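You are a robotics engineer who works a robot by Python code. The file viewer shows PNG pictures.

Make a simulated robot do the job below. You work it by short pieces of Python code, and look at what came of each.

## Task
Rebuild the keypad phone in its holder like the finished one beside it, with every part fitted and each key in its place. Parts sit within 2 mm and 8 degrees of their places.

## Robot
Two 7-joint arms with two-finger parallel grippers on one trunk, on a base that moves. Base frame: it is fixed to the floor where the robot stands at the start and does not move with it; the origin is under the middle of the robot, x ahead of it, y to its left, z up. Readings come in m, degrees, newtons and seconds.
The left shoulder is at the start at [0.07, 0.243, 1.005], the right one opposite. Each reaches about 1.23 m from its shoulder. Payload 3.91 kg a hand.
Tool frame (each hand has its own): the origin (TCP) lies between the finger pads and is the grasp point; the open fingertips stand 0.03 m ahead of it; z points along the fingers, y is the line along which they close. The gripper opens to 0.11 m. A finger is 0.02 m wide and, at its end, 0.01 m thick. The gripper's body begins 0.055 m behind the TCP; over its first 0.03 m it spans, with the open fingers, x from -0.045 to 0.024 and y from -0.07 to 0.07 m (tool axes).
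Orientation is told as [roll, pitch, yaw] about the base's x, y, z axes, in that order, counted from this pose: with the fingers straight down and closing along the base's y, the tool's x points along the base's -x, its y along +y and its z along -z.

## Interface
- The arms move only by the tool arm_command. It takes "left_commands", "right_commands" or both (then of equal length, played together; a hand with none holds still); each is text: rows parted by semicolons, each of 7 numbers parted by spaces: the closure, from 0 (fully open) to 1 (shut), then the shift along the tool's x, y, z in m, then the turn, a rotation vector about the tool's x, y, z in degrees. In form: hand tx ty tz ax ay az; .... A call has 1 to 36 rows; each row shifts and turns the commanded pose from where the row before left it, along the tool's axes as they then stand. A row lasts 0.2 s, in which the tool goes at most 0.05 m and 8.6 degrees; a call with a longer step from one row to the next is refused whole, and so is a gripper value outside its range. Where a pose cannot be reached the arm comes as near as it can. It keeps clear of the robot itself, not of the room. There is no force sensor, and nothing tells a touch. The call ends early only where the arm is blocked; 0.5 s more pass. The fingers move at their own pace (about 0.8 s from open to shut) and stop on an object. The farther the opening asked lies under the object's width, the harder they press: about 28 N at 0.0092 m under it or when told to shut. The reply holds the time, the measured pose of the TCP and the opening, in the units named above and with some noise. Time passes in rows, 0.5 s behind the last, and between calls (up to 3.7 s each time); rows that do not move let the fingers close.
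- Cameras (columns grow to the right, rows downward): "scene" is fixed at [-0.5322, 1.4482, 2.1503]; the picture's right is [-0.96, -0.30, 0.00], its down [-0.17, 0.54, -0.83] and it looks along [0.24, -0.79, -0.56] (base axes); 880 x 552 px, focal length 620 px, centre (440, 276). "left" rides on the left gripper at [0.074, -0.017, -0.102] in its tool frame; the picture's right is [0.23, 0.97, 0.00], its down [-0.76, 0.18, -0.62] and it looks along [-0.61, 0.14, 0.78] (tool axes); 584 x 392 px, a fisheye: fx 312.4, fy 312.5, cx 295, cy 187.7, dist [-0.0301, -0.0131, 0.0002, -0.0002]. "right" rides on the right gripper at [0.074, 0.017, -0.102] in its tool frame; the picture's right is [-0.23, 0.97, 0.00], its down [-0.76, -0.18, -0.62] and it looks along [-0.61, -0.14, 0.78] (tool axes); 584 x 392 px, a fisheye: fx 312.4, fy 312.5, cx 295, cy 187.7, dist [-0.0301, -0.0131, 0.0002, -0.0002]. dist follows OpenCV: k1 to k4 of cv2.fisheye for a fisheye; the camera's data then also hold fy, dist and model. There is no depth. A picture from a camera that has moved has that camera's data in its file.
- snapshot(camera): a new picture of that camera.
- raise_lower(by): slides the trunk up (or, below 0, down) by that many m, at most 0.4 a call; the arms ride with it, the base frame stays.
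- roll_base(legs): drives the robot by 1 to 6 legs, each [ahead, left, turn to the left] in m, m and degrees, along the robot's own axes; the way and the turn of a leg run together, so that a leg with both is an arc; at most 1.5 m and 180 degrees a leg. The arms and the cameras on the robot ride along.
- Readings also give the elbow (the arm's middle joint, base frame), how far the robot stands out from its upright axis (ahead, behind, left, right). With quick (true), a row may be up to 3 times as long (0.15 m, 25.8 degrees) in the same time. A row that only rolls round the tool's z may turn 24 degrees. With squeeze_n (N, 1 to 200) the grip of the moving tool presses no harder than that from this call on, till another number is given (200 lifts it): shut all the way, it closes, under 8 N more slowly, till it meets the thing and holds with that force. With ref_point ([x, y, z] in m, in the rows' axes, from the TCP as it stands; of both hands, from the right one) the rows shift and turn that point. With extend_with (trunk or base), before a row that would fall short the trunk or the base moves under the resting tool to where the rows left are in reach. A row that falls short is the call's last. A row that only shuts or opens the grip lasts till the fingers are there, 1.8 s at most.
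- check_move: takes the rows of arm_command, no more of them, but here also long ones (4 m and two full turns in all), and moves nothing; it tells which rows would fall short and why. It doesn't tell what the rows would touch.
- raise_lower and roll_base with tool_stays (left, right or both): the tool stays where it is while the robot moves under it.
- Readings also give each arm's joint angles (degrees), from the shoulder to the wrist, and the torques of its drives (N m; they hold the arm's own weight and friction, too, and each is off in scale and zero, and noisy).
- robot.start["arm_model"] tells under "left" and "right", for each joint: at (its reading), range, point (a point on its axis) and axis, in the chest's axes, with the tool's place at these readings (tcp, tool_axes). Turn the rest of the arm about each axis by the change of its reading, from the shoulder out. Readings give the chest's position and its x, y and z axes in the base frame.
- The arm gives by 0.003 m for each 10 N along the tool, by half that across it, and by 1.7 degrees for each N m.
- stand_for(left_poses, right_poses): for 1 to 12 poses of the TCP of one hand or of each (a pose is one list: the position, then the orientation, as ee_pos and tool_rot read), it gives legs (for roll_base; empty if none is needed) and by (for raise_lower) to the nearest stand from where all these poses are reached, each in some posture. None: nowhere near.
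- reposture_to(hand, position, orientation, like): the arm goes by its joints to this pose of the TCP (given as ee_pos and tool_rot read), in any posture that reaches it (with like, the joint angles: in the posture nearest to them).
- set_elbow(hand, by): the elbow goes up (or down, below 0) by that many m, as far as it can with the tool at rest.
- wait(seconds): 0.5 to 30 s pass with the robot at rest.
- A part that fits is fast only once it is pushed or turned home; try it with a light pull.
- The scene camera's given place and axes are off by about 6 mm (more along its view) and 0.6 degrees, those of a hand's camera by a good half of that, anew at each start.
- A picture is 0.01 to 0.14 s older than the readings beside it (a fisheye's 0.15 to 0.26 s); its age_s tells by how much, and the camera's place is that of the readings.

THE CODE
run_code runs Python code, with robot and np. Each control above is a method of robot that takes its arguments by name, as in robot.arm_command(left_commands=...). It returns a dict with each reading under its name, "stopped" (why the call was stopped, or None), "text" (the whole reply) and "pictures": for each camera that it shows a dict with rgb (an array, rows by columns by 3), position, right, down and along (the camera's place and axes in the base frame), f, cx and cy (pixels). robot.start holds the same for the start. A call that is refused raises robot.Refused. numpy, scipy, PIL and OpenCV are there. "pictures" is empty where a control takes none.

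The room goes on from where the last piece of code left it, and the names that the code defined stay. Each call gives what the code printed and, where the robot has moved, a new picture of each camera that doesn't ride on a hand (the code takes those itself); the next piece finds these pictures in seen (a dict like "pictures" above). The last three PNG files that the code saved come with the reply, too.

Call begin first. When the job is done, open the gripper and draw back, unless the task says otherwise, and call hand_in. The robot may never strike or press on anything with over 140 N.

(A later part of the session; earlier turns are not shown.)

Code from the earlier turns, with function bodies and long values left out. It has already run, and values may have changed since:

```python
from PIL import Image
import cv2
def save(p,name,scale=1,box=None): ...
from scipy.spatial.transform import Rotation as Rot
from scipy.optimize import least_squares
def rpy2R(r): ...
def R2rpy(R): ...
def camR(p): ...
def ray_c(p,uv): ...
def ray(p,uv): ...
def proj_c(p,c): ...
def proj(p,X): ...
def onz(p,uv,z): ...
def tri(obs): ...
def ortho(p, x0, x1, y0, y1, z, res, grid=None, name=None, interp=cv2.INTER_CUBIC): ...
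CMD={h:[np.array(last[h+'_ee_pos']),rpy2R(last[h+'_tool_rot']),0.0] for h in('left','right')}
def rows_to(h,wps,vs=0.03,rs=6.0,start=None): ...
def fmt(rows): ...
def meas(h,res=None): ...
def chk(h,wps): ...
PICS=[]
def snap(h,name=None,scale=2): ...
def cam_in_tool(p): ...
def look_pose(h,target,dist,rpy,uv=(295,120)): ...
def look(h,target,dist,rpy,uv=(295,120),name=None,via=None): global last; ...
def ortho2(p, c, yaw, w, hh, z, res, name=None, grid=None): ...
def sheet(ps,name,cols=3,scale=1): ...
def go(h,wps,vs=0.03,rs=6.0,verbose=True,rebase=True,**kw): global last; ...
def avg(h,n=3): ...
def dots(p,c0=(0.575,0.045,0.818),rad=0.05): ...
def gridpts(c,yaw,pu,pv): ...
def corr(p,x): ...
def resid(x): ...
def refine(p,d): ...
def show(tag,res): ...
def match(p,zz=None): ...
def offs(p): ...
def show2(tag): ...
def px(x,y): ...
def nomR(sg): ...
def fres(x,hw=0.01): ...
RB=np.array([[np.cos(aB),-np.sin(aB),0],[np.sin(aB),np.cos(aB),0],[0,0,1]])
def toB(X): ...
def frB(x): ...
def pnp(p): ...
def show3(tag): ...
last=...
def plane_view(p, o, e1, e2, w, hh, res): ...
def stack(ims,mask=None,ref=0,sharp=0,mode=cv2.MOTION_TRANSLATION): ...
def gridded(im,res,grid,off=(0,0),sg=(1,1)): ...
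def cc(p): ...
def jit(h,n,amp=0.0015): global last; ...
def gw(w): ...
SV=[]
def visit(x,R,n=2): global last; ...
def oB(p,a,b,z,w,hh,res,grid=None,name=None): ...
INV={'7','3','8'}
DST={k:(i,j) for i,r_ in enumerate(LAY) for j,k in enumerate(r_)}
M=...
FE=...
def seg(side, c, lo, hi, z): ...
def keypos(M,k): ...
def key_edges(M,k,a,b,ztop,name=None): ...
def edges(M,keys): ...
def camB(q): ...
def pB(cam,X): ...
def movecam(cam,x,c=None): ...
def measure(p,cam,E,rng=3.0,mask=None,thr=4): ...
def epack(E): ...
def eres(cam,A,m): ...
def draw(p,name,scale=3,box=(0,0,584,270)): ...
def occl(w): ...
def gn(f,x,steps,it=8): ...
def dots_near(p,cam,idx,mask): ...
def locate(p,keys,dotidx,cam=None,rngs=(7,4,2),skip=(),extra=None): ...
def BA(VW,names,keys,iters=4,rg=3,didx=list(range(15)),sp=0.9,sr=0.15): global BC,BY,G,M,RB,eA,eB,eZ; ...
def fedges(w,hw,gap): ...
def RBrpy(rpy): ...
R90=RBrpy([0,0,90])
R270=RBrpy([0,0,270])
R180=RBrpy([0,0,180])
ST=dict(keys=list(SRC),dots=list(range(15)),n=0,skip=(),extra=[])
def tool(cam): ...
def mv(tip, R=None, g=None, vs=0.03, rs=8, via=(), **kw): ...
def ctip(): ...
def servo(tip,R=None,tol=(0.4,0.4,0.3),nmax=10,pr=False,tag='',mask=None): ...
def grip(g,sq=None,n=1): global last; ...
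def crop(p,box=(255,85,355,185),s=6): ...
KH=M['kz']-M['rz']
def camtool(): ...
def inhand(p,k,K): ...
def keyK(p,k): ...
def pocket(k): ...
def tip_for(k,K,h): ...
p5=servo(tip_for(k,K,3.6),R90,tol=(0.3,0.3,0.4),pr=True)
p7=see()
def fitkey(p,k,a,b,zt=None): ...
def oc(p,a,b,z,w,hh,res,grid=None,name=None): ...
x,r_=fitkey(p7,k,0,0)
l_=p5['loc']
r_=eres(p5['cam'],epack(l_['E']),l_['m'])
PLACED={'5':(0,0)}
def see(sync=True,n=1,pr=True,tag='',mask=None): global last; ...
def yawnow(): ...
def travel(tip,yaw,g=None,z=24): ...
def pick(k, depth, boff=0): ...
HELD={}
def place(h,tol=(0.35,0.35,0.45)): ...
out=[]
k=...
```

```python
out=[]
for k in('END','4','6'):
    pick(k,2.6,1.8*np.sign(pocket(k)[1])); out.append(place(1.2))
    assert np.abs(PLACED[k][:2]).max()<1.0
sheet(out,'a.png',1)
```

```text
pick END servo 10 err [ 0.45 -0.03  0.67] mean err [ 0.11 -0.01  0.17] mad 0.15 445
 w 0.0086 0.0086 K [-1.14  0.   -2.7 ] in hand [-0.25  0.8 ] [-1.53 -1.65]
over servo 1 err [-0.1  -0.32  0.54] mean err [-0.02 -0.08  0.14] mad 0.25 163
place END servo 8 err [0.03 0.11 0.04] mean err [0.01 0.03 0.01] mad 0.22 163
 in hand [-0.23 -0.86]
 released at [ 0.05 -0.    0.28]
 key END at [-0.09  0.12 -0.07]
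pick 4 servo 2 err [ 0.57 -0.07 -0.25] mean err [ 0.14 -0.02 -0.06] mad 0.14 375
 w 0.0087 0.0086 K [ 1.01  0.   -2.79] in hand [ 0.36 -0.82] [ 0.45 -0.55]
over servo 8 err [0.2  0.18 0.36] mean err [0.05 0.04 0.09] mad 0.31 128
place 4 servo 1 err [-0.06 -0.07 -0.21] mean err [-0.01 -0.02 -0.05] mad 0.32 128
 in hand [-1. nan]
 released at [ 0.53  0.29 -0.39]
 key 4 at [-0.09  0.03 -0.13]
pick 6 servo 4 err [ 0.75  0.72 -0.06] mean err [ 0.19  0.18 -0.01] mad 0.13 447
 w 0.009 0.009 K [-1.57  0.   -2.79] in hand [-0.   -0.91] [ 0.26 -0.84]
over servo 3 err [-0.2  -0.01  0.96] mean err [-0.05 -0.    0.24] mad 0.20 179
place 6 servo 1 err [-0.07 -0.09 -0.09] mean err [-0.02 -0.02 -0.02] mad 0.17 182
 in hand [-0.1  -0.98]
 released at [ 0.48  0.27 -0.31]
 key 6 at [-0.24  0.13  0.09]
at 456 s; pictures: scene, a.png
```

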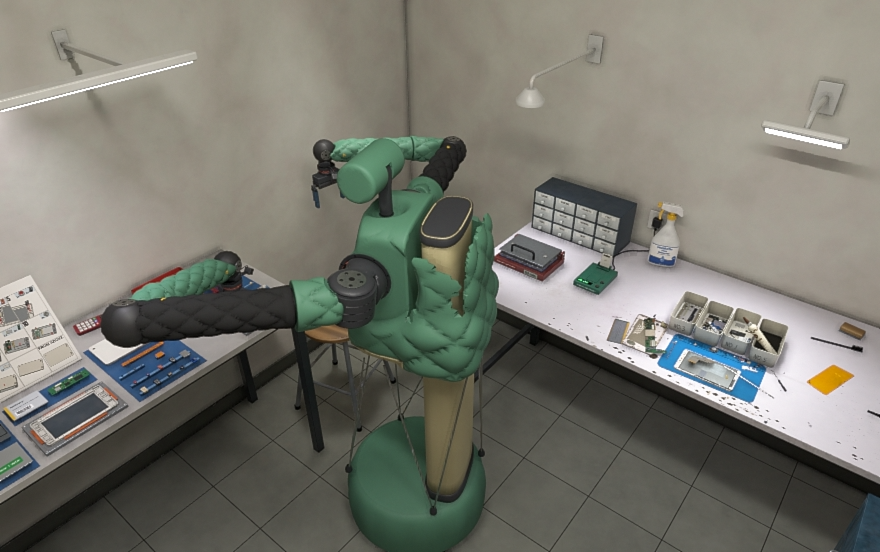

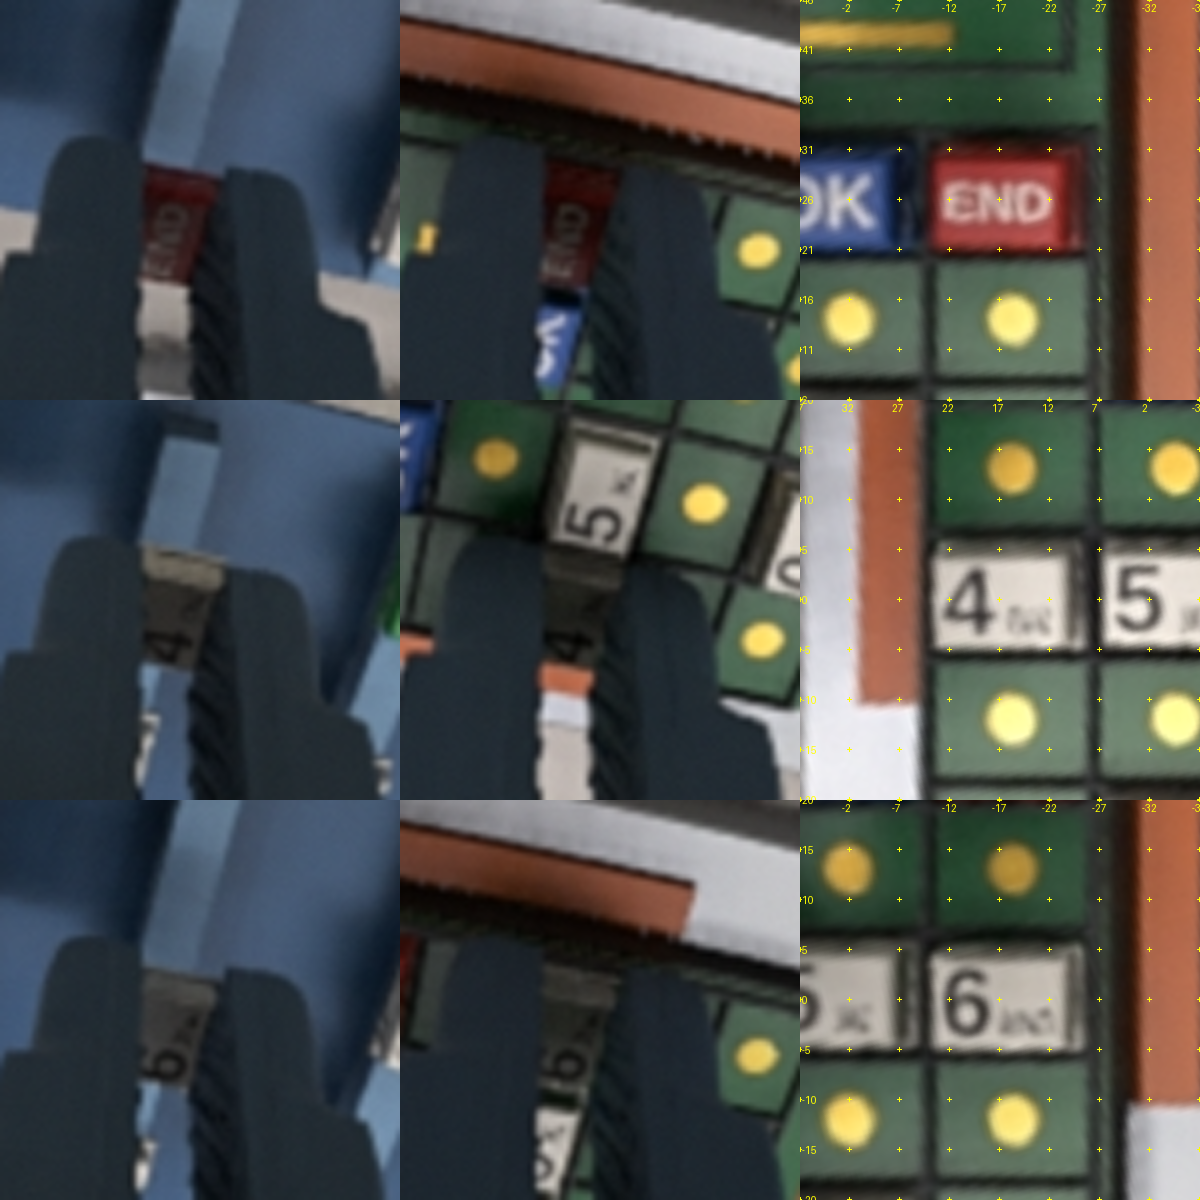

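```python
out=[]
for k in('*','#','CALL'):
    pick(k,2.6,1.8*np.sign(pocket(k)[1])); out.append(place(1.2)); sheet(list(out),'a.png',1)
    assert np.abs(PLACED[k][:2]).max()<1.0
```

```text
pick * servo 1 err [-0.47 -0.36 -0.25] mean err [-0.15 -0.12 -0.08] mad 0.13 419
 w 0.0088 0.0088 K [ 1.07  0.   -2.97] in hand [1.   0.42] [-0.42  0.46]
over servo 2 err [-0.1  0.4  0.5] mean err [-0.03  0.1   0.13] mad 0.32 132
place * servo 2 err [-0.35  0.33  0.15] mean err [-0.09  0.08  0.04] mad 0.20 130
 in hand [-0.61   nan]
 released at [-0.44  0.14  0.04]
 key * at [-0.35  0.09  0.4 ]
pick # servo 1 err [ 0.02 -0.14  0.09] mean err [ 0.01 -0.04  0.03] mad 0.12 263
 w 0.0084 0.0084 K [-1.62  0.   -2.21] in hand [-0.23 -0.83] [-0.04 -0.94]
over servo 3 err [ 0.38 -0.22 -0.74] mean err [ 0.09 -0.06 -0.18] mad 0.16 152
place # servo 6 err [ 0.03  0.31 -0.16] mean err [ 0.01  0.08 -0.04] mad 0.15 152
 in hand [-0.21 -0.9 ]
 released at [-0.16 -0.   -0.41]
 key # at [-0.15  0.09  0.48]
pick CALL servo 7 err [-0.22  0.13  0.31] mean err [-0.06  0.03  0.08] mad 0.12 322
 w 0.009 0.009 K [ 1.52  0.   -2.03] in hand [0.39 1.54] [-0.59 -0.34]
over servo 8 err [-0.16 -0.22  0.2 ] mean err [-0.04 -0.05  0.05] mad 0.22 130
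place CALL servo 14 err [0.12 0.47 0.11] mean err [0.03 0.12 0.03] mad 0.39 130
 in hand [0.53  nan]
 released at [ 0.66  0.82 -0.22]
 key CALL at [ 0.18  0.75 -0.38]
at 556 s; pictures: scene, a.png
```

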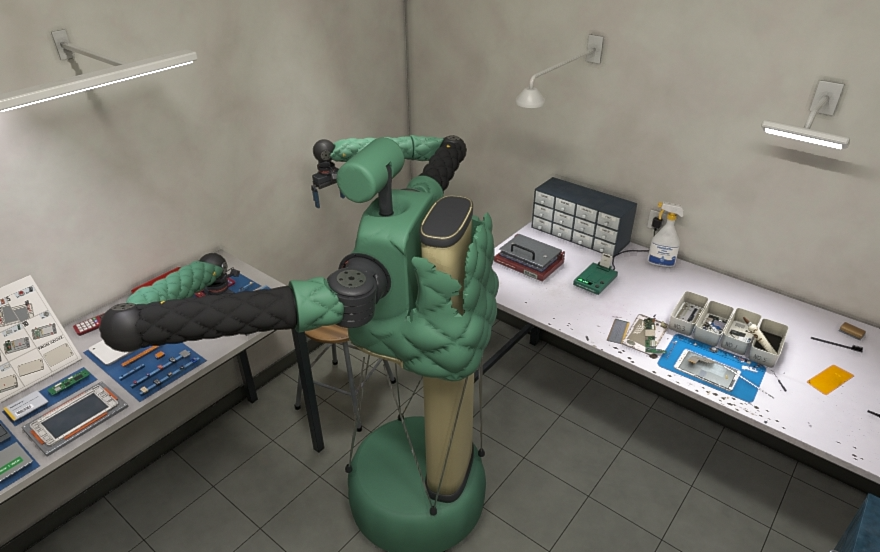

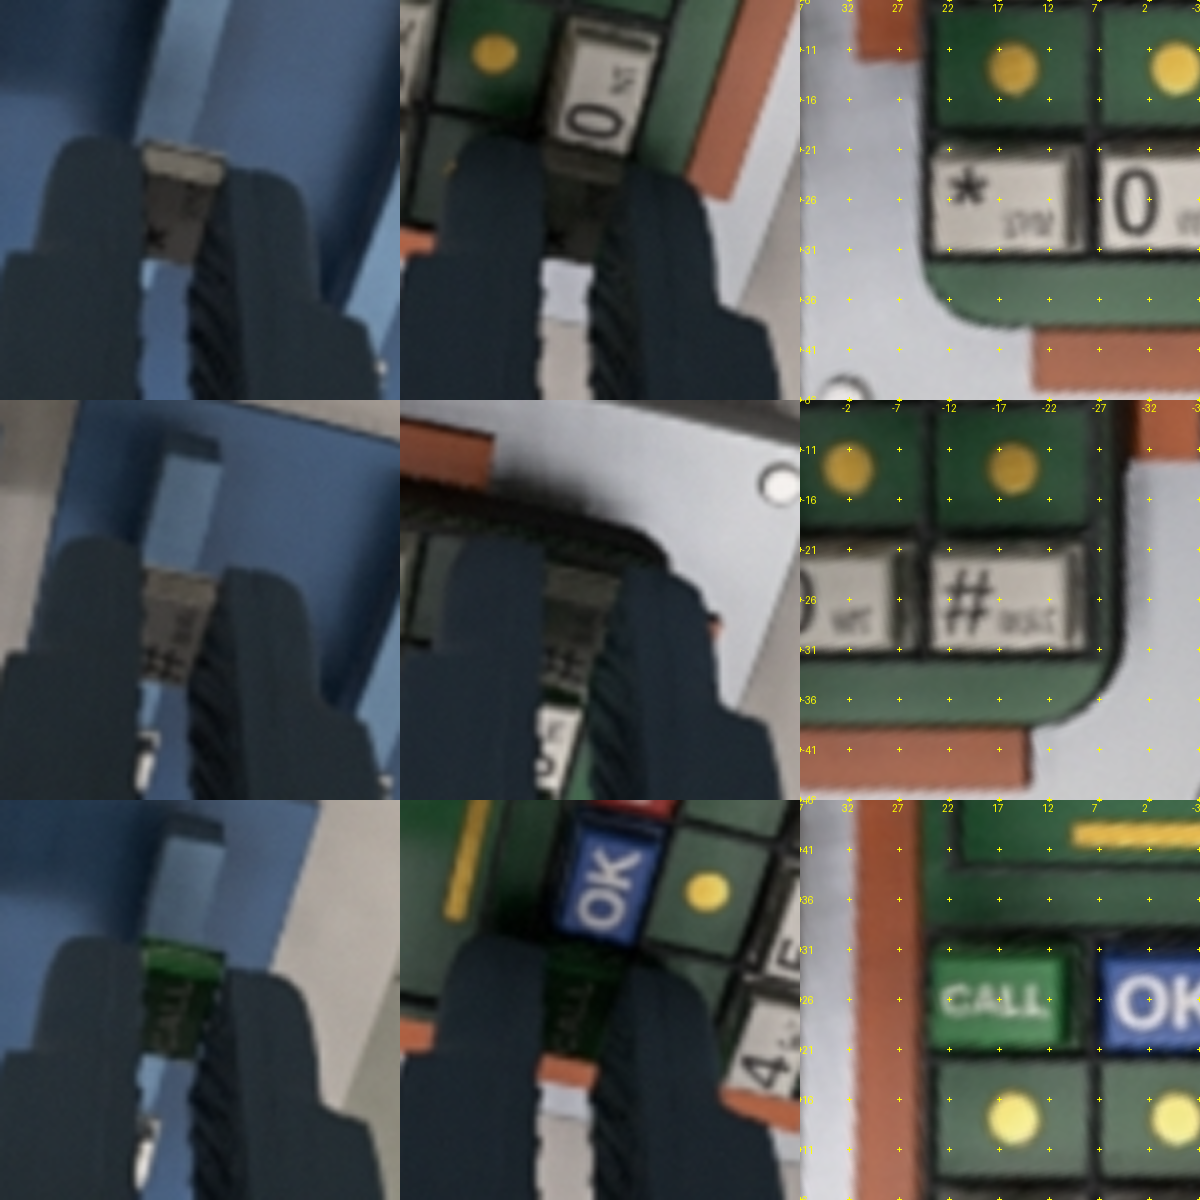

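```python
def two_views():
    travel([0,-12,22],90); pa=see(n=3)
    travel([0,22,24],270); pb=see(n=3)
    return pa,pb
def patchz(pa,pb,a,b,z,w,hh,res=0.1):
    # height of a textured flat patch from two views
    zs=np.arange(z-2,z+2.51,0.1); sc=[]
    for zz in zs:
        A=cv2.cvtColor(oc(pa,a,b,zz,w,hh,res),cv2.COLOR_RGB2GRAY).astype(np.float32); B=cv2.cvtColor(oc(pb,a,b,zz,w,hh,res),cv2.COLOR_RGB2GRAY).astype(np.float32)
        A-=A.mean();B-=B.mean(); sc.append((A*B).sum()/np.sqrt((A*A).sum()*(B*B).sum()))
    j=int(np.argmax(sc)); return round(zs[j],2),round(sc[j],2)
def keyheights(pa,pb):
    for k in PLACED:
        a,b=pocket(k); print(k,'all',patchz(pa,pb,a,b,5.25,11.5,7.5),'left',patchz(pa,pb,a,b+3,5.25,6,7.5),'right',patchz(pa,pb,a,b-3,5.25,6,7.5))
pa,pb=two_views()
np.set_printoptions(legacy='1.25')
keyheights(pa,pb)
sheet([oc(pa,0,0,5.25,60,76,0.08,None),oc(pb,0,0,5.25,60,76,0.08,None)],'a.png',2)
```

```text
tip [ -0.61 -13.4   21.64] cmd [  0. -12.  22.] drot [0.2  0.09 0.1 ] w 12.8 n 162 2 mad 0.20 sd [0.06 0.07 0.1 ] 
 tip [-0.29 24.38 25.76] cmd [ 0. 22. 24.] drot [-0.14  0.01 -0.15] w 12.8 n 130 0 mad 0.08 sd [0.09 0.09 0.17] 
5 all (6.25, 0.11) left (6.15, 0.05) right (6.45, 0.01)
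OK all (3.25, 0.11) left (7.45, -0.01) right (3.25, 0.1)
0 all (6.95, 0.27) left (7.55, 0.32) right (3.25, 0.21)
END all (3.25, 0.21) left (4.75, 0.33) right (3.25, 0.1)
4 all (6.15, 0.33) left (6.05, 0.4) right (3.45, -0.02)
6 all (5.95, 0.07) left (5.95, 0.17) right (6.65, -0.01)
* all (7.75, 0.17) left (3.25, 0.16) right (6.05, -0.0)
# all (3.25, 0.51) left (6.25, 0.48) right (4.05, 0.57)
CALL all (6.05, 0.68) left (6.15, 0.92) right (7.75, 0.44)
at 564 s; pictures: scene, a.png
```

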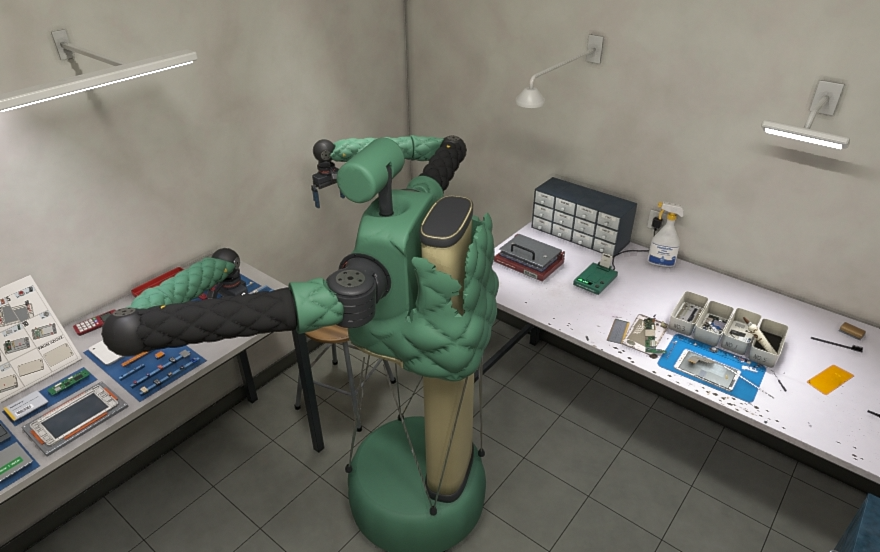

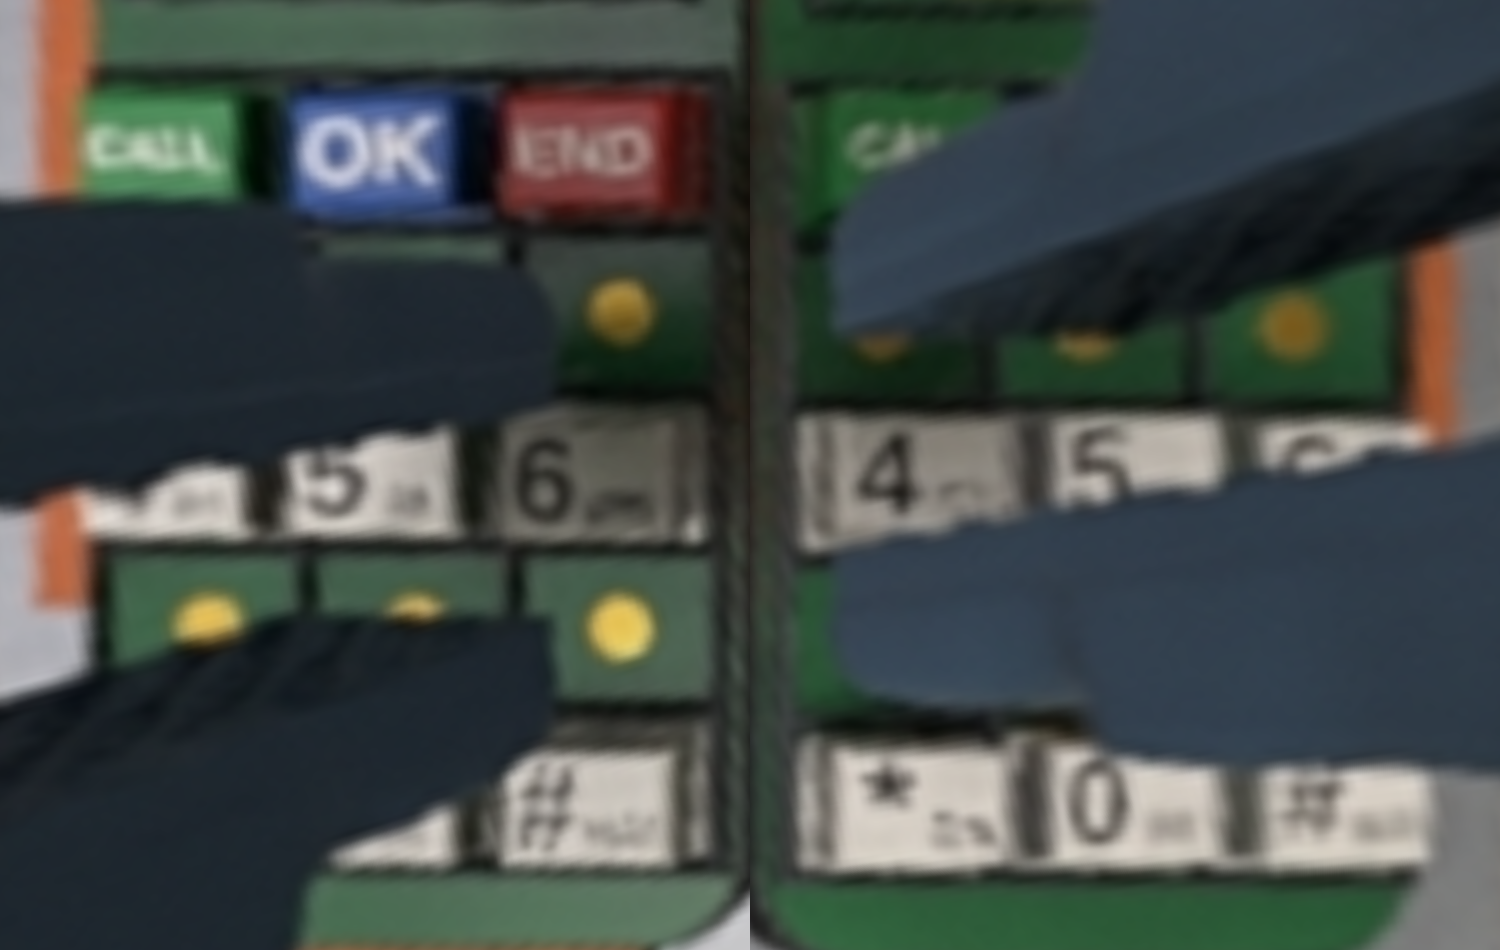

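```python
def two_views(a=0):
    ps={}
    for yaw in ((270,90) if yawnow()>180 else (90,270)):
        travel([a+(3 if yaw==270 else -3),0,22],yaw,0.0); ps[yaw]=see(n=3)
    return ps[90],ps[270]
pa,pb=two_views()
keyheights(pa,pb)
sheet([oc(pa,0,0,6,60,76,0.08,None),oc(pb,0,0,6,60,76,0.08,None)],'a.png',2)
for k in ST['keys']:
    a,b=keypos(M,k); print(k,patchz(SV[1],SV[9],a,b,-3.4,11.5,7.5),patchz(SV[3],SV[11],a,b,-3.4,11.5,7.5))
```

```text
tip [ 3.79  1.35 20.42] cmd [ 3.  0. 22.] drot [-0.17 -0.06 -0.21] w 110.1 n 196 6 mad 0.22 sd [0.04 0.06 0.12] 
 tip [-2.77 -2.18 20.9 ] cmd [-3. -0. 22.] drot [0.29 0.04 0.21] w 110.1 n 148 6 mad 0.25 sd [0.05 0.07 0.11] 
5 all (6.35, 0.92) left (6.35, 0.93) right (6.35, 0.81)
OK all (6.25, 0.98) left (6.15, 0.98) right (6.25, 0.98)
0 all (6.45, 0.9) left (6.45, 0.94) right (6.55, 0.77)
END all (6.25, 0.92) left (6.15, 0.92) right (6.25, 0.92)
4 all (6.35, 0.93) left (6.35, 0.91) right (6.35, 0.78)
6 all (6.35, 0.97) left (6.35, 0.97) right (6.25, 0.87)
* all (6.45, 0.94) left (6.45, 0.94) right (6.65, 0.94)
# all (6.25, 0.93) left (6.25, 0.9) right (6.15, 0.92)
CALL all (6.35, 0.94) left (6.25, 0.96) right (6.25, 0.92)
7 (-2.5, 0.98) (-2.7, 0.74)
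1 (-0.9, 0.11) (-2.8, 0.95)
9 (-2.5, 0.98) (-2.7, 0.84)
3 (-3.6, 0.39) (-2.7, 0.95)
code43:11: RuntimeWarning: invalid value encountered in scalar divide
  A-=A.mean();B-=B.mean(); sc.append((A*B).sum()/np.sqrt((A*A).sum()*(B*B).sum()))
8 (-5.4, nan) (-2.8, 0.87)
2 (-2.7, 0.98) (-2.8, 0.95)
at 572 s; pictures: scene, a.png
```

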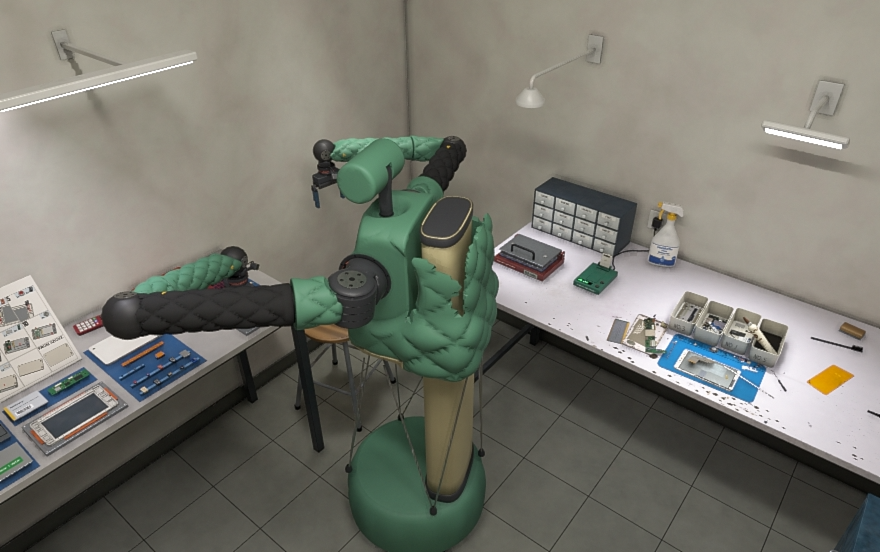

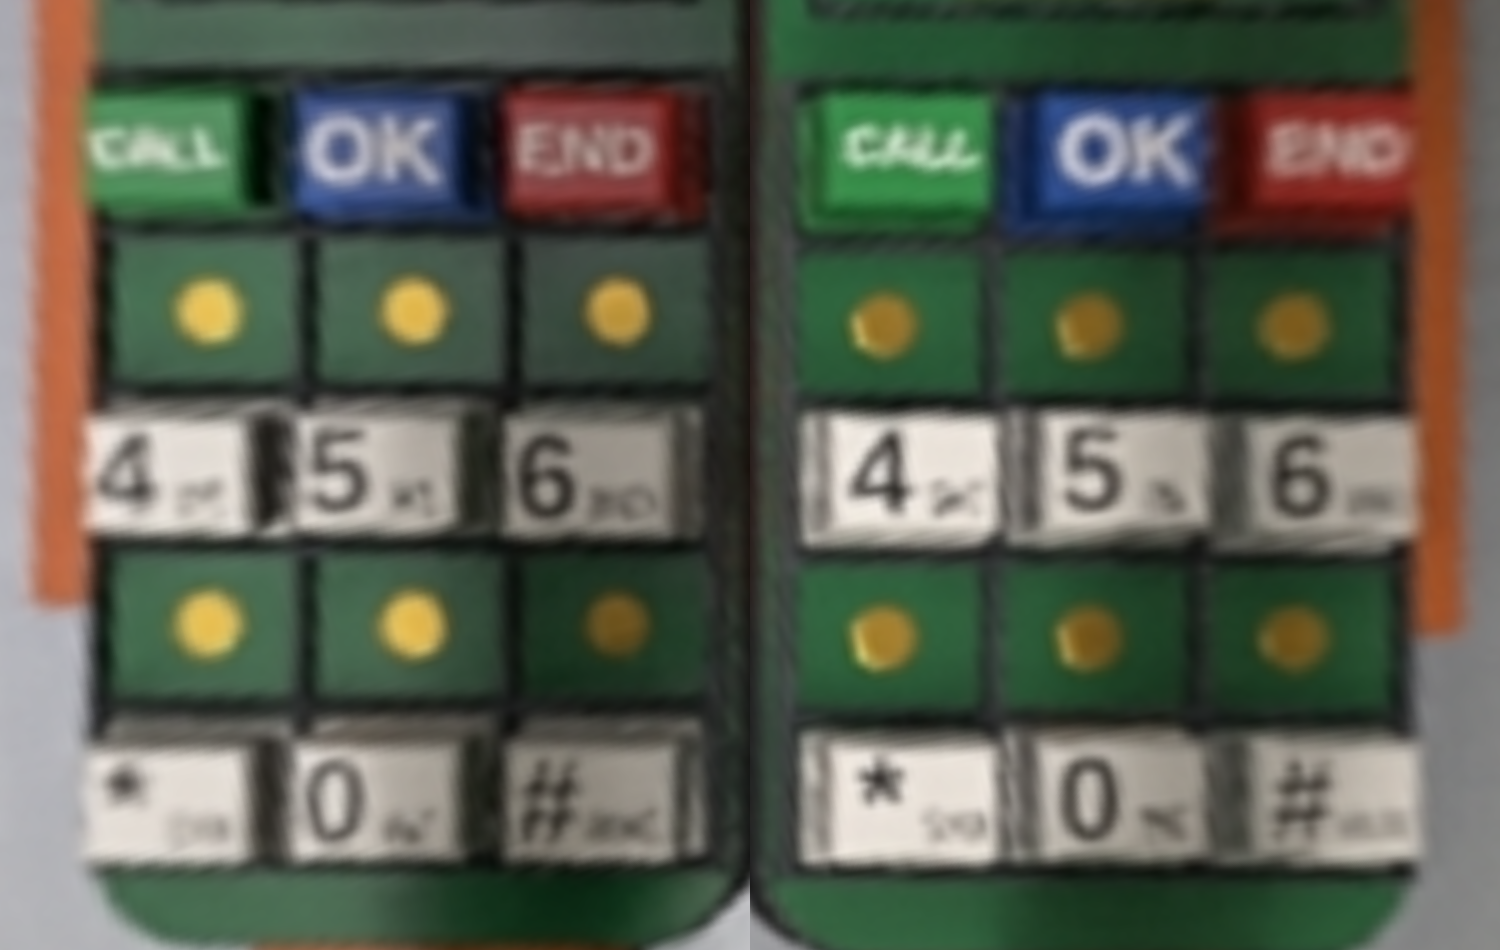

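```python
def place_drop(ztip=6.6):
    k,K=HELD['k'],HELD['K']; i,j=DST[k]; ST['dots']=[d for d in ST['dots'] if d!=3*i+j]
    t=tip_for(k,K,0); T=lambda z:np.r_[t[:2],z]
    travel(T(15),90); see(pr=False)
    mv(T(10),R90,vs=0.005); see(pr=False); mv(T(8.5),R90,vs=0.005); see(pr=False); mv(T(7.5),R90,vs=0.005); see(pr=False)
    p5=servo(T(ztip),R90,tol=(0.3,0.3,0.45),tag='place '+k,nmax=25); print(' in hand',inhand(p5,k,K))
    grip(gw(0.0135)); p6=see(pr=False); print(' released at',(p6['tip']-T(ztip)).round(2))
    c=ctip(); mv([c[0],c[1],16],R90,vs=0.004); a,b=pocket(k); mv([a,b+38,16],R90); p7=see(pr=False)
    x,r_=fitkey(p7,k,a,b,6.1); print(' key',k,'at',x.round(2)); PLACED[k]=x
    HELD['ps']+=[p5,p7]
    return np.hstack([crop(HELD['ps'][2],s=4),crop(p5,s=4),oc(p7,a,b,6.1,40,40,0.1,5)])
out=[]
for k in('2','1'):
    pick(k,1.9); out.append(place_drop()); sheet(list(out),'a.png',1)
    assert np.abs(PLACED[k][:2]).max()<1.0
```

```text
pick 2 servo 2 err [ 0.27  0.73 -0.03] mean err [ 0.07  0.18 -0.01] mad 0.13 355
 w 0.0084 0.0083 K [ 0.46  0.   -1.6 ] in hand [ 0.57 -0.53] [-0.99 -0.36]
place 2 servo 2 err [ 0.07  0.3  -0.38] mean err [ 0.02  0.07 -0.09] mad 0.31 140
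 in hand [ 0.42 -0.15]
 released at [-0.85  0.51 -0.14]
 key 2 at [-0.07 -0.29 -0.37]
pick 1 servo 2 err [-0.03 -0.49  0.24] mean err [-0.01 -0.12  0.06] mad 0.15 347
 w 0.0088 0.0088 K [-0.34  0.   -1.56] in hand [-0.11 -0.84] [0.08  nan]
place 1 servo 18 err [-0.2   0.14 -0.33] mean err [-0.05  0.03 -0.08] mad 0.29 127
 in hand [-0.01   nan]
 released at [-0.31 -0.07 -0.33]
 key 1 at [ 0.3   0.05 -0.51]
at 638 s; pictures: scene, a.png
```

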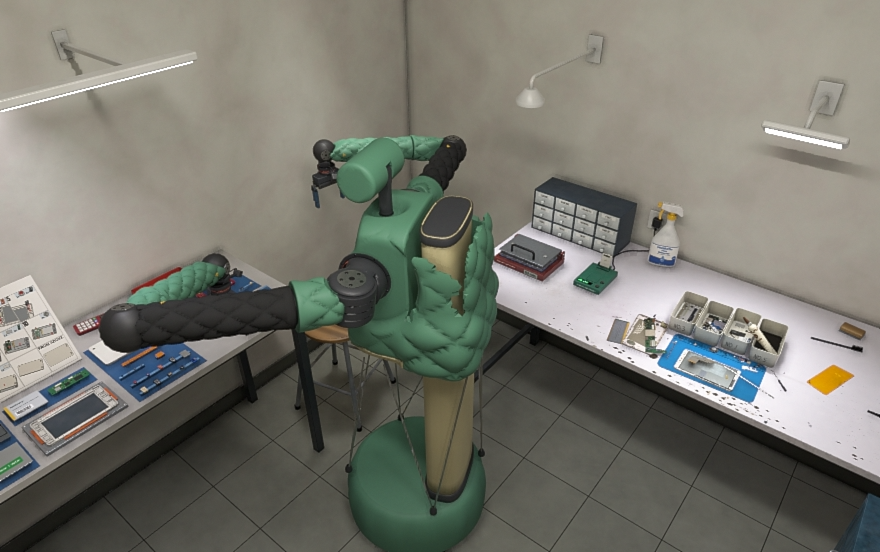

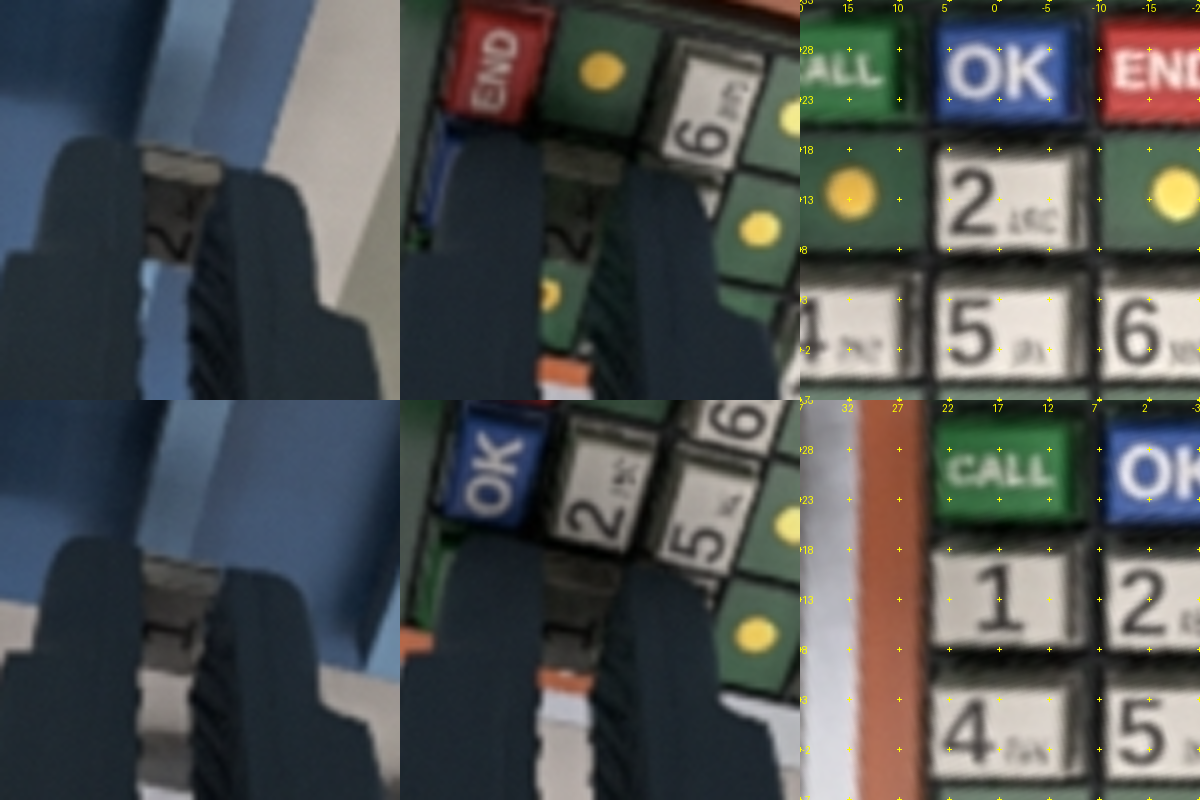

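```python
out=[]
for k in('9','8'):
    if k in INV:
        a,b=keypos(M,k); r_=chk('left',[(frB([a*1e-3,b*1e-3,0.054]),R180),(None,R270),(frB([a*1e-3,b*1e-3,0.024]),R270)]); assert 'every row' in r_['text']
    pick(k,1.9); out.append(place_drop()); sheet(list(out),'a.png',1)
    assert np.abs(PLACED[k][:2]).max()<1.0
```

```text
pick 9 servo 5 err [-0.51  0.63  0.13] mean err [-0.13  0.16  0.03] mad 0.12 344
 w 0.0086 0.0086 K [ 0.4   0.   -1.63] in hand [ 0.34 -0.55] [ 0.5  -0.44]
place 9 servo 6 err [-0.12 -0.28 -0.11] mean err [-0.03 -0.07 -0.03] mad 0.20 162
 in hand [ 0.43 -0.5 ]
 released at [-0.81 -0.45 -0.52]
 key 9 at [ 0.34  0.07 -0.91]
every row is in reach
pick 8 servo 3 err [ 0.29  0.57 -0.31] mean err [ 0.07  0.14 -0.08] mad 0.15 307
 w 0.0085 0.0085 K [-0.97  0.   -2.75] in hand [0.44 0.19] [0.73 0.15]
place 8 servo 5 err [-0.18 -0.15  0.12] mean err [-0.04 -0.04  0.03] mad 0.16 137
 in hand [0.5  0.03]
 released at [-0.43 -0.47 -0.08]
 key 8 at [-0.16 -0.31 -1.83]
at 701 s; pictures: scene, a.png
```

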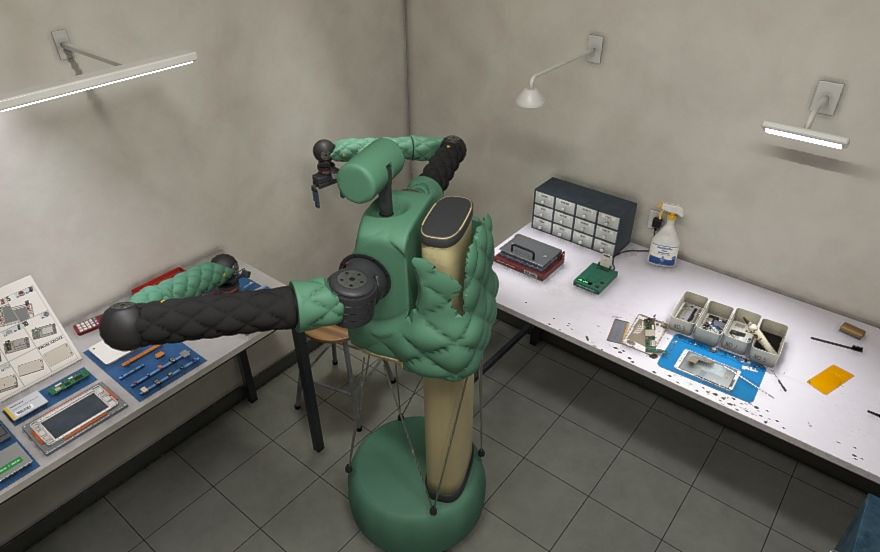

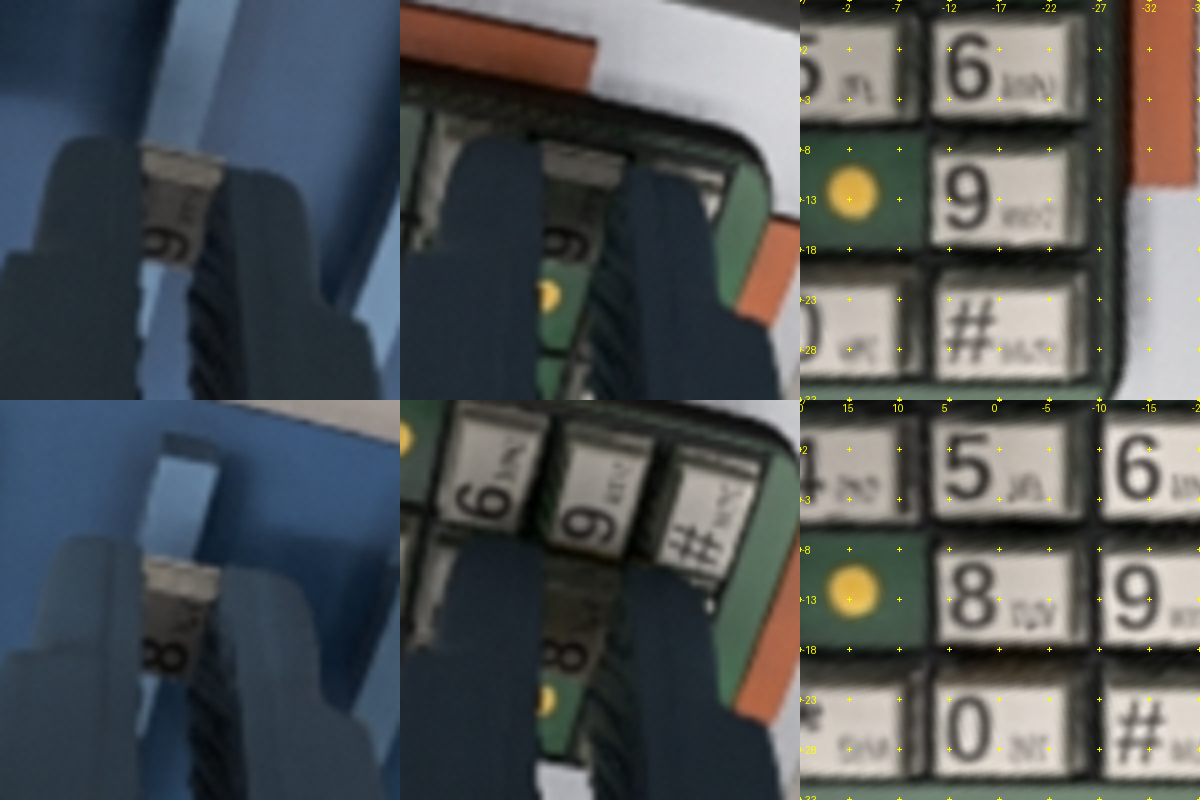

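```python
out=[]
for k in('7','3'):
    a,b=keypos(M,k); r_=chk('left',[(frB([a*1e-3,b*1e-3,0.054]),R180),(None,R270),(frB([a*1e-3,b*1e-3,0.024]),R270)]); assert 'every row' in r_['text']
    pick(k,1.9); out.append(place_drop()); sheet(list(out),'a.png',1)
    assert np.abs(PLACED[k][:2]).max()<1.0
pa,pb=two_views()
keyheights(pa,pb)
sheet([oc(pa,0,0,6.3,60,76,0.08,None),oc(pb,0,0,6.3,60,76,0.08,None)],'b.png',2)
```

```text
every row is in reach
pick 7 servo 1 err [-0.44  0.08  0.05] mean err [-0.11  0.02  0.01] mad 0.09 277
 w 0.0086 0.0086 K [ 0.29  0.   -1.76] in hand [-0.34 -0.24] [-0.1  -0.19]
place 7 servo 7 err [-0.24  0.11  0.08] mean err [-0.06  0.03  0.02] mad 0.12 130
 in hand [-0.08   nan]
 released at [-0.11  0.1  -0.25]
 key 7 at [ 0.19 -0.19  3.88]
every row is in reach
pick 3 servo 6 err [-0.21 -0.19  0.31] mean err [-0.05 -0.05  0.08] mad 0.08 263
 w 0.0087 0.0087 K [ 0.39  0.   -1.49] in hand [-0.7  -1.03] [-0.53  1.54]
place 3 servo 12 err [-0.01 -0.29 -0.43] mean err [-0.   -0.07 -0.11] mad 0.14 170
 in hand [-0.38 -0.86]
 released at [-0.31 -0.71 -0.32]
 key 3 at [-0.15 -0.34  0.19]
 tip [-1.81  0.15 21.73] cmd [-3. -0. 22.] drot [0.1  0.04 0.02] w 109.7 n 146 0 mad 0.15 sd [0.08 0.08 0.11] 
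 tip [ 3.36  0.86 22.12] cmd [ 3.  0. 22.] drot [-0.44  0.31  0.1 ] w 109.7 n 166 0 mad 0.20 sd [0.08 0.07 0.13] 
5 all (6.15, 0.95) left (6.15, 0.96) right (6.05, 0.89)
OK all (6.15, 0.97) left (6.15, 0.97) right (6.15, 0.97)
0 all (6.05, 0.86) left (6.05, 0.88) right (5.85, 0.91)
END all (6.15, 0.92) left (6.05, 0.92) right (6.25, 0.93)
4 all (6.15, 0.94) left (6.15, 0.95) right (6.05, 0.9)
6 all (6.15, 0.97) left (6.05, 0.94) right (6.05, 0.89)
* all (6.15, 0.93) left (6.15, 0.95) right (5.95, 0.84)
# all (5.95, 0.96) left (5.95, 0.9) right (6.05, 0.9)
CALL all (6.25, 0.95) left (6.25, 0.96) right (6.35, 0.94)
2 all (6.15, 0.93) left (6.05, 0.94) right (6.35, 0.86)
1 all (6.15, 0.98) left (6.05, 0.94) right (6.15, 0.98)
9 all (6.05, 0.96) left (6.05, 0.95) right (5.95, 0.78)
8 all (6.05, 0.9) left (6.05, 0.9) right (5.85, 0.84)
7 all (6.15, 0.93) left (6.15, 0.95) right (6.15, 0.77)
3 all (6.15, 0.96) left (6.05, 0.94) right (6.05, 0.86)
at 788 s; pictures: scene, a.png, b.png
```

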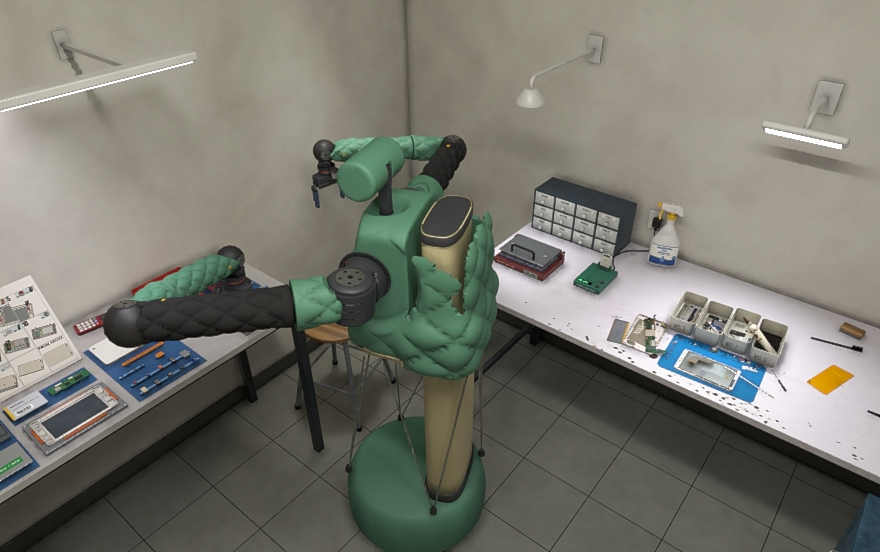

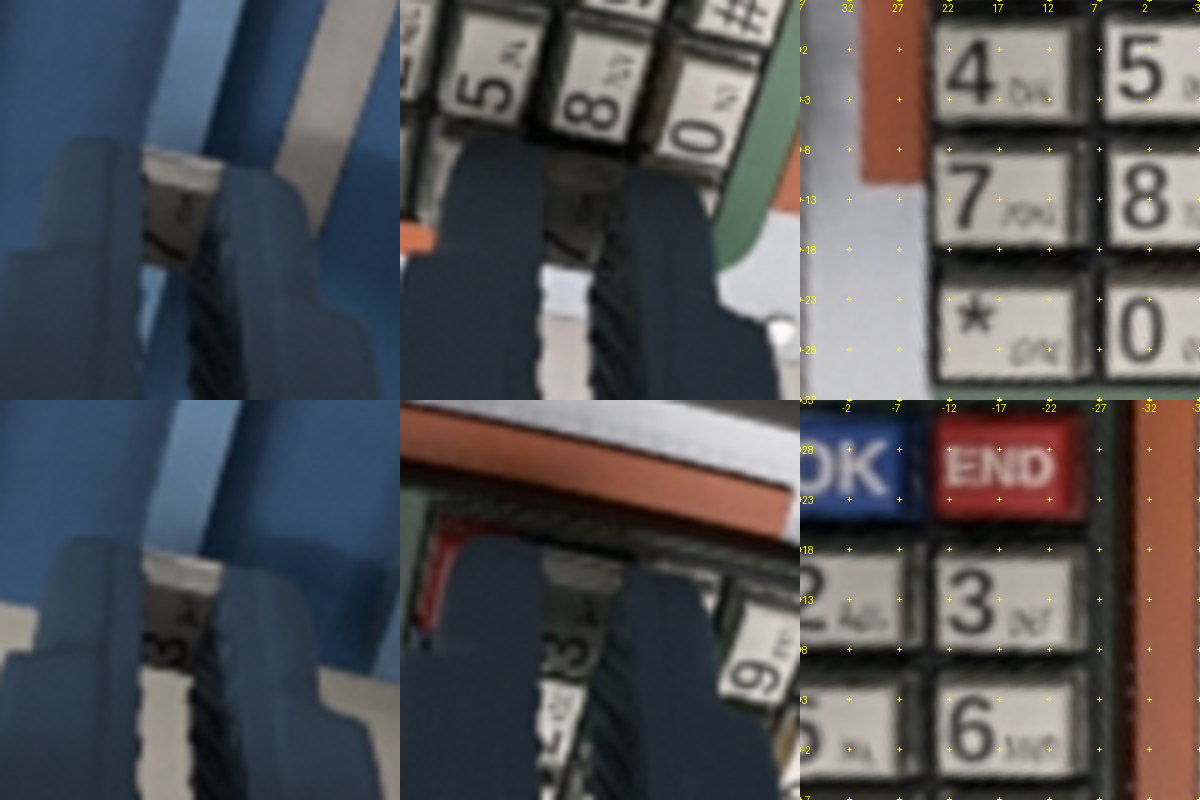

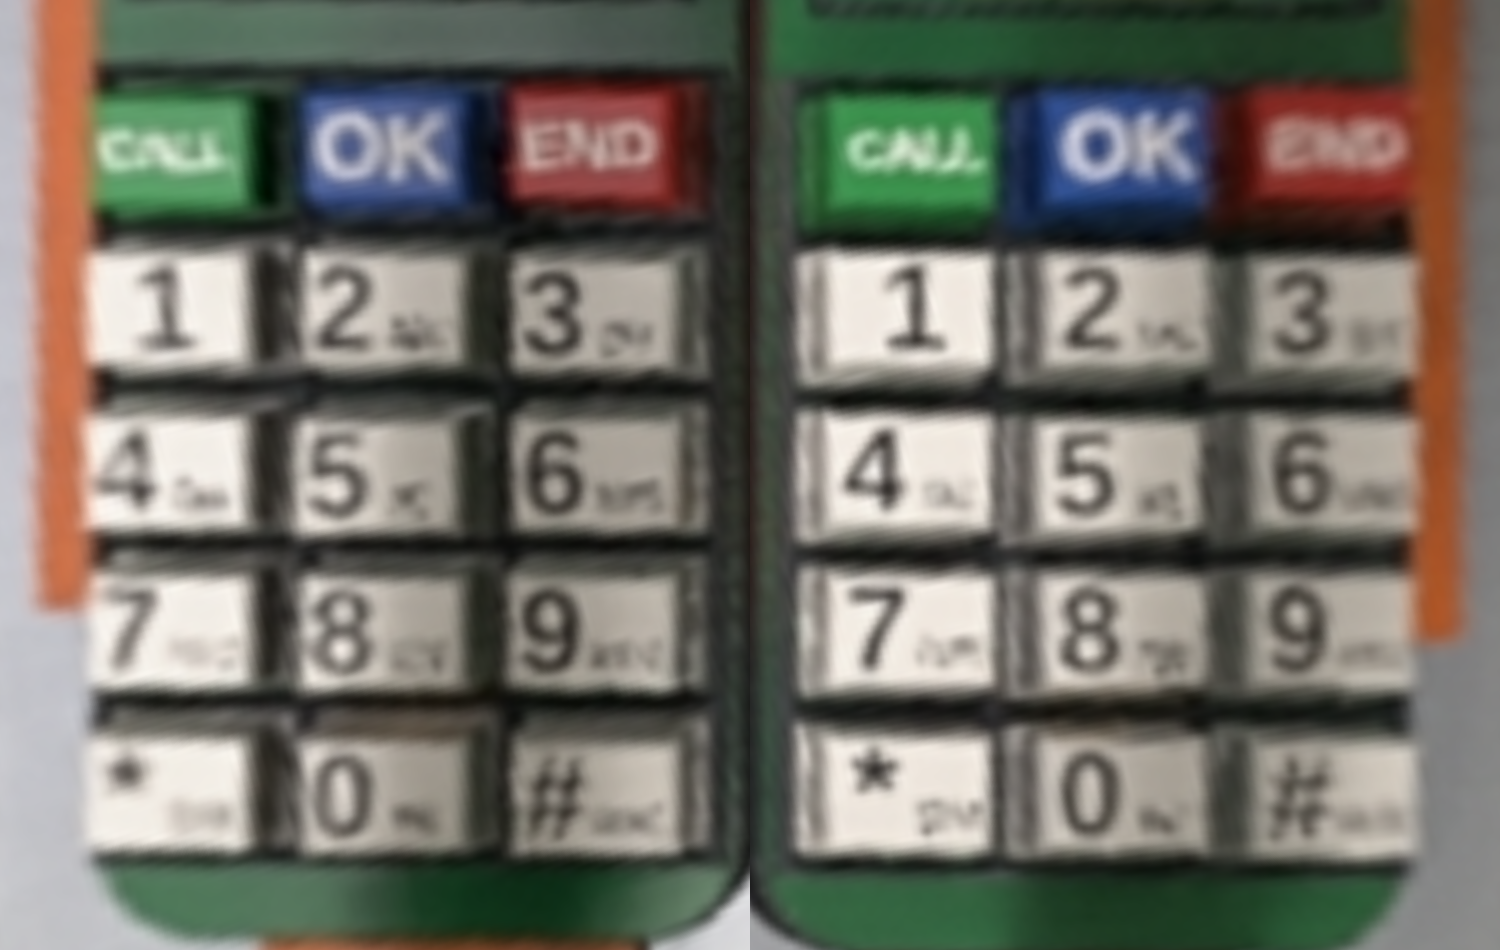

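```python
ST['dots']=[]
def shot(tip,yaw,n=3):
    global last
    travel(tip,yaw); last=robot.wait(seconds=0.5); p=avg('left',n); p['w']=last['left_width']; locate(p,[],[]); p['tip'],p['Rt']=tool(p['cam'])
    print(p['id'],p['tip'].round(1),p['loc']['n'],round(p['loc']['mad'],2),p['loc']['x'].round(1)); return p
S2=[]
for tip,yaw in [([160,0,22],270),([160,-70,22],270),([165,-150,22],270),([235,-60,26],270),([150,-120,22],180),([150,0,22],180),([220,-50,26],180),([160,50,22],90),([160,-30,22],90),([165,-110,22],90),([235,-20,26],90),([180,-120,22],0),([190,0,22],0),([260,-50,26],0)]:
    S2.append(shot(tip,yaw))
sheet([p['rgb'][:270] for p in S2],'a.png')
```

```text
443 [160.3   0.1  21.9] 224 0.19 [-1.   0.9  0.9 -0.  -0.2  0. ]
444 [161.  -69.1  22.1] 271 0.1 [-0.4 -0.   0.4  0.1 -0.1 -0. ]
445 [ 162.8 -149.1   22.9] 233 0.1 [ 0.2  0.8  1.2  0.1 -0.1 -0. ]
446 [233.2 -62.   24.2] 198 0.07 [-0.4 -0.5 -0.4  0.   0.1 -0. ]
447 [ 151.2 -118.9   21.5] 175 0.13 [ 1.2  1.6 -0.7 -0.2  0.1 -0. ]
448 [148.4   0.7  21.9] 141 0.15 [ 0.  -0.1 -2.2 -0.3  0.1 -0.2]
449 [218.  -47.5  23. ] 65 0.09 [ 1.  -0.4 -0.4  0.  -0.   0. ]
450 [159.1  48.3  21.9] 146 0.17 [ 0.6  1.1 -0.6 -0.1 -0.1  0. ]
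451 [160.5 -31.8  21. ] 225 0.17 [-1.2 -1.   0.1 -0.  -0.2 -0.2]
452 [ 165.6 -111.9   22.3] 262 0.1 [-2.   0.2  0.  -0.1 -0.3  0. ]
453 [235.2 -21.8  23. ] 239 0.17 [ 0.3 -1.2  0.3 -0.2 -0.  -0.2]
454 [ 179.8 -121.6   20.2] 119 0.15 [-0.5  0.2 -1.4 -0.  -0.1  0. ]
455 [188.3  -1.   19.6] 56 0.05 [ 0.8 -0.1  0.2 -0.  -0.  -0. ]
456 [259.8 -50.8  25.7] 8 0.05 [-0.   0.7 -0.4  0.   0.   0. ]
at 823 s; pictures: scene, a.png
```

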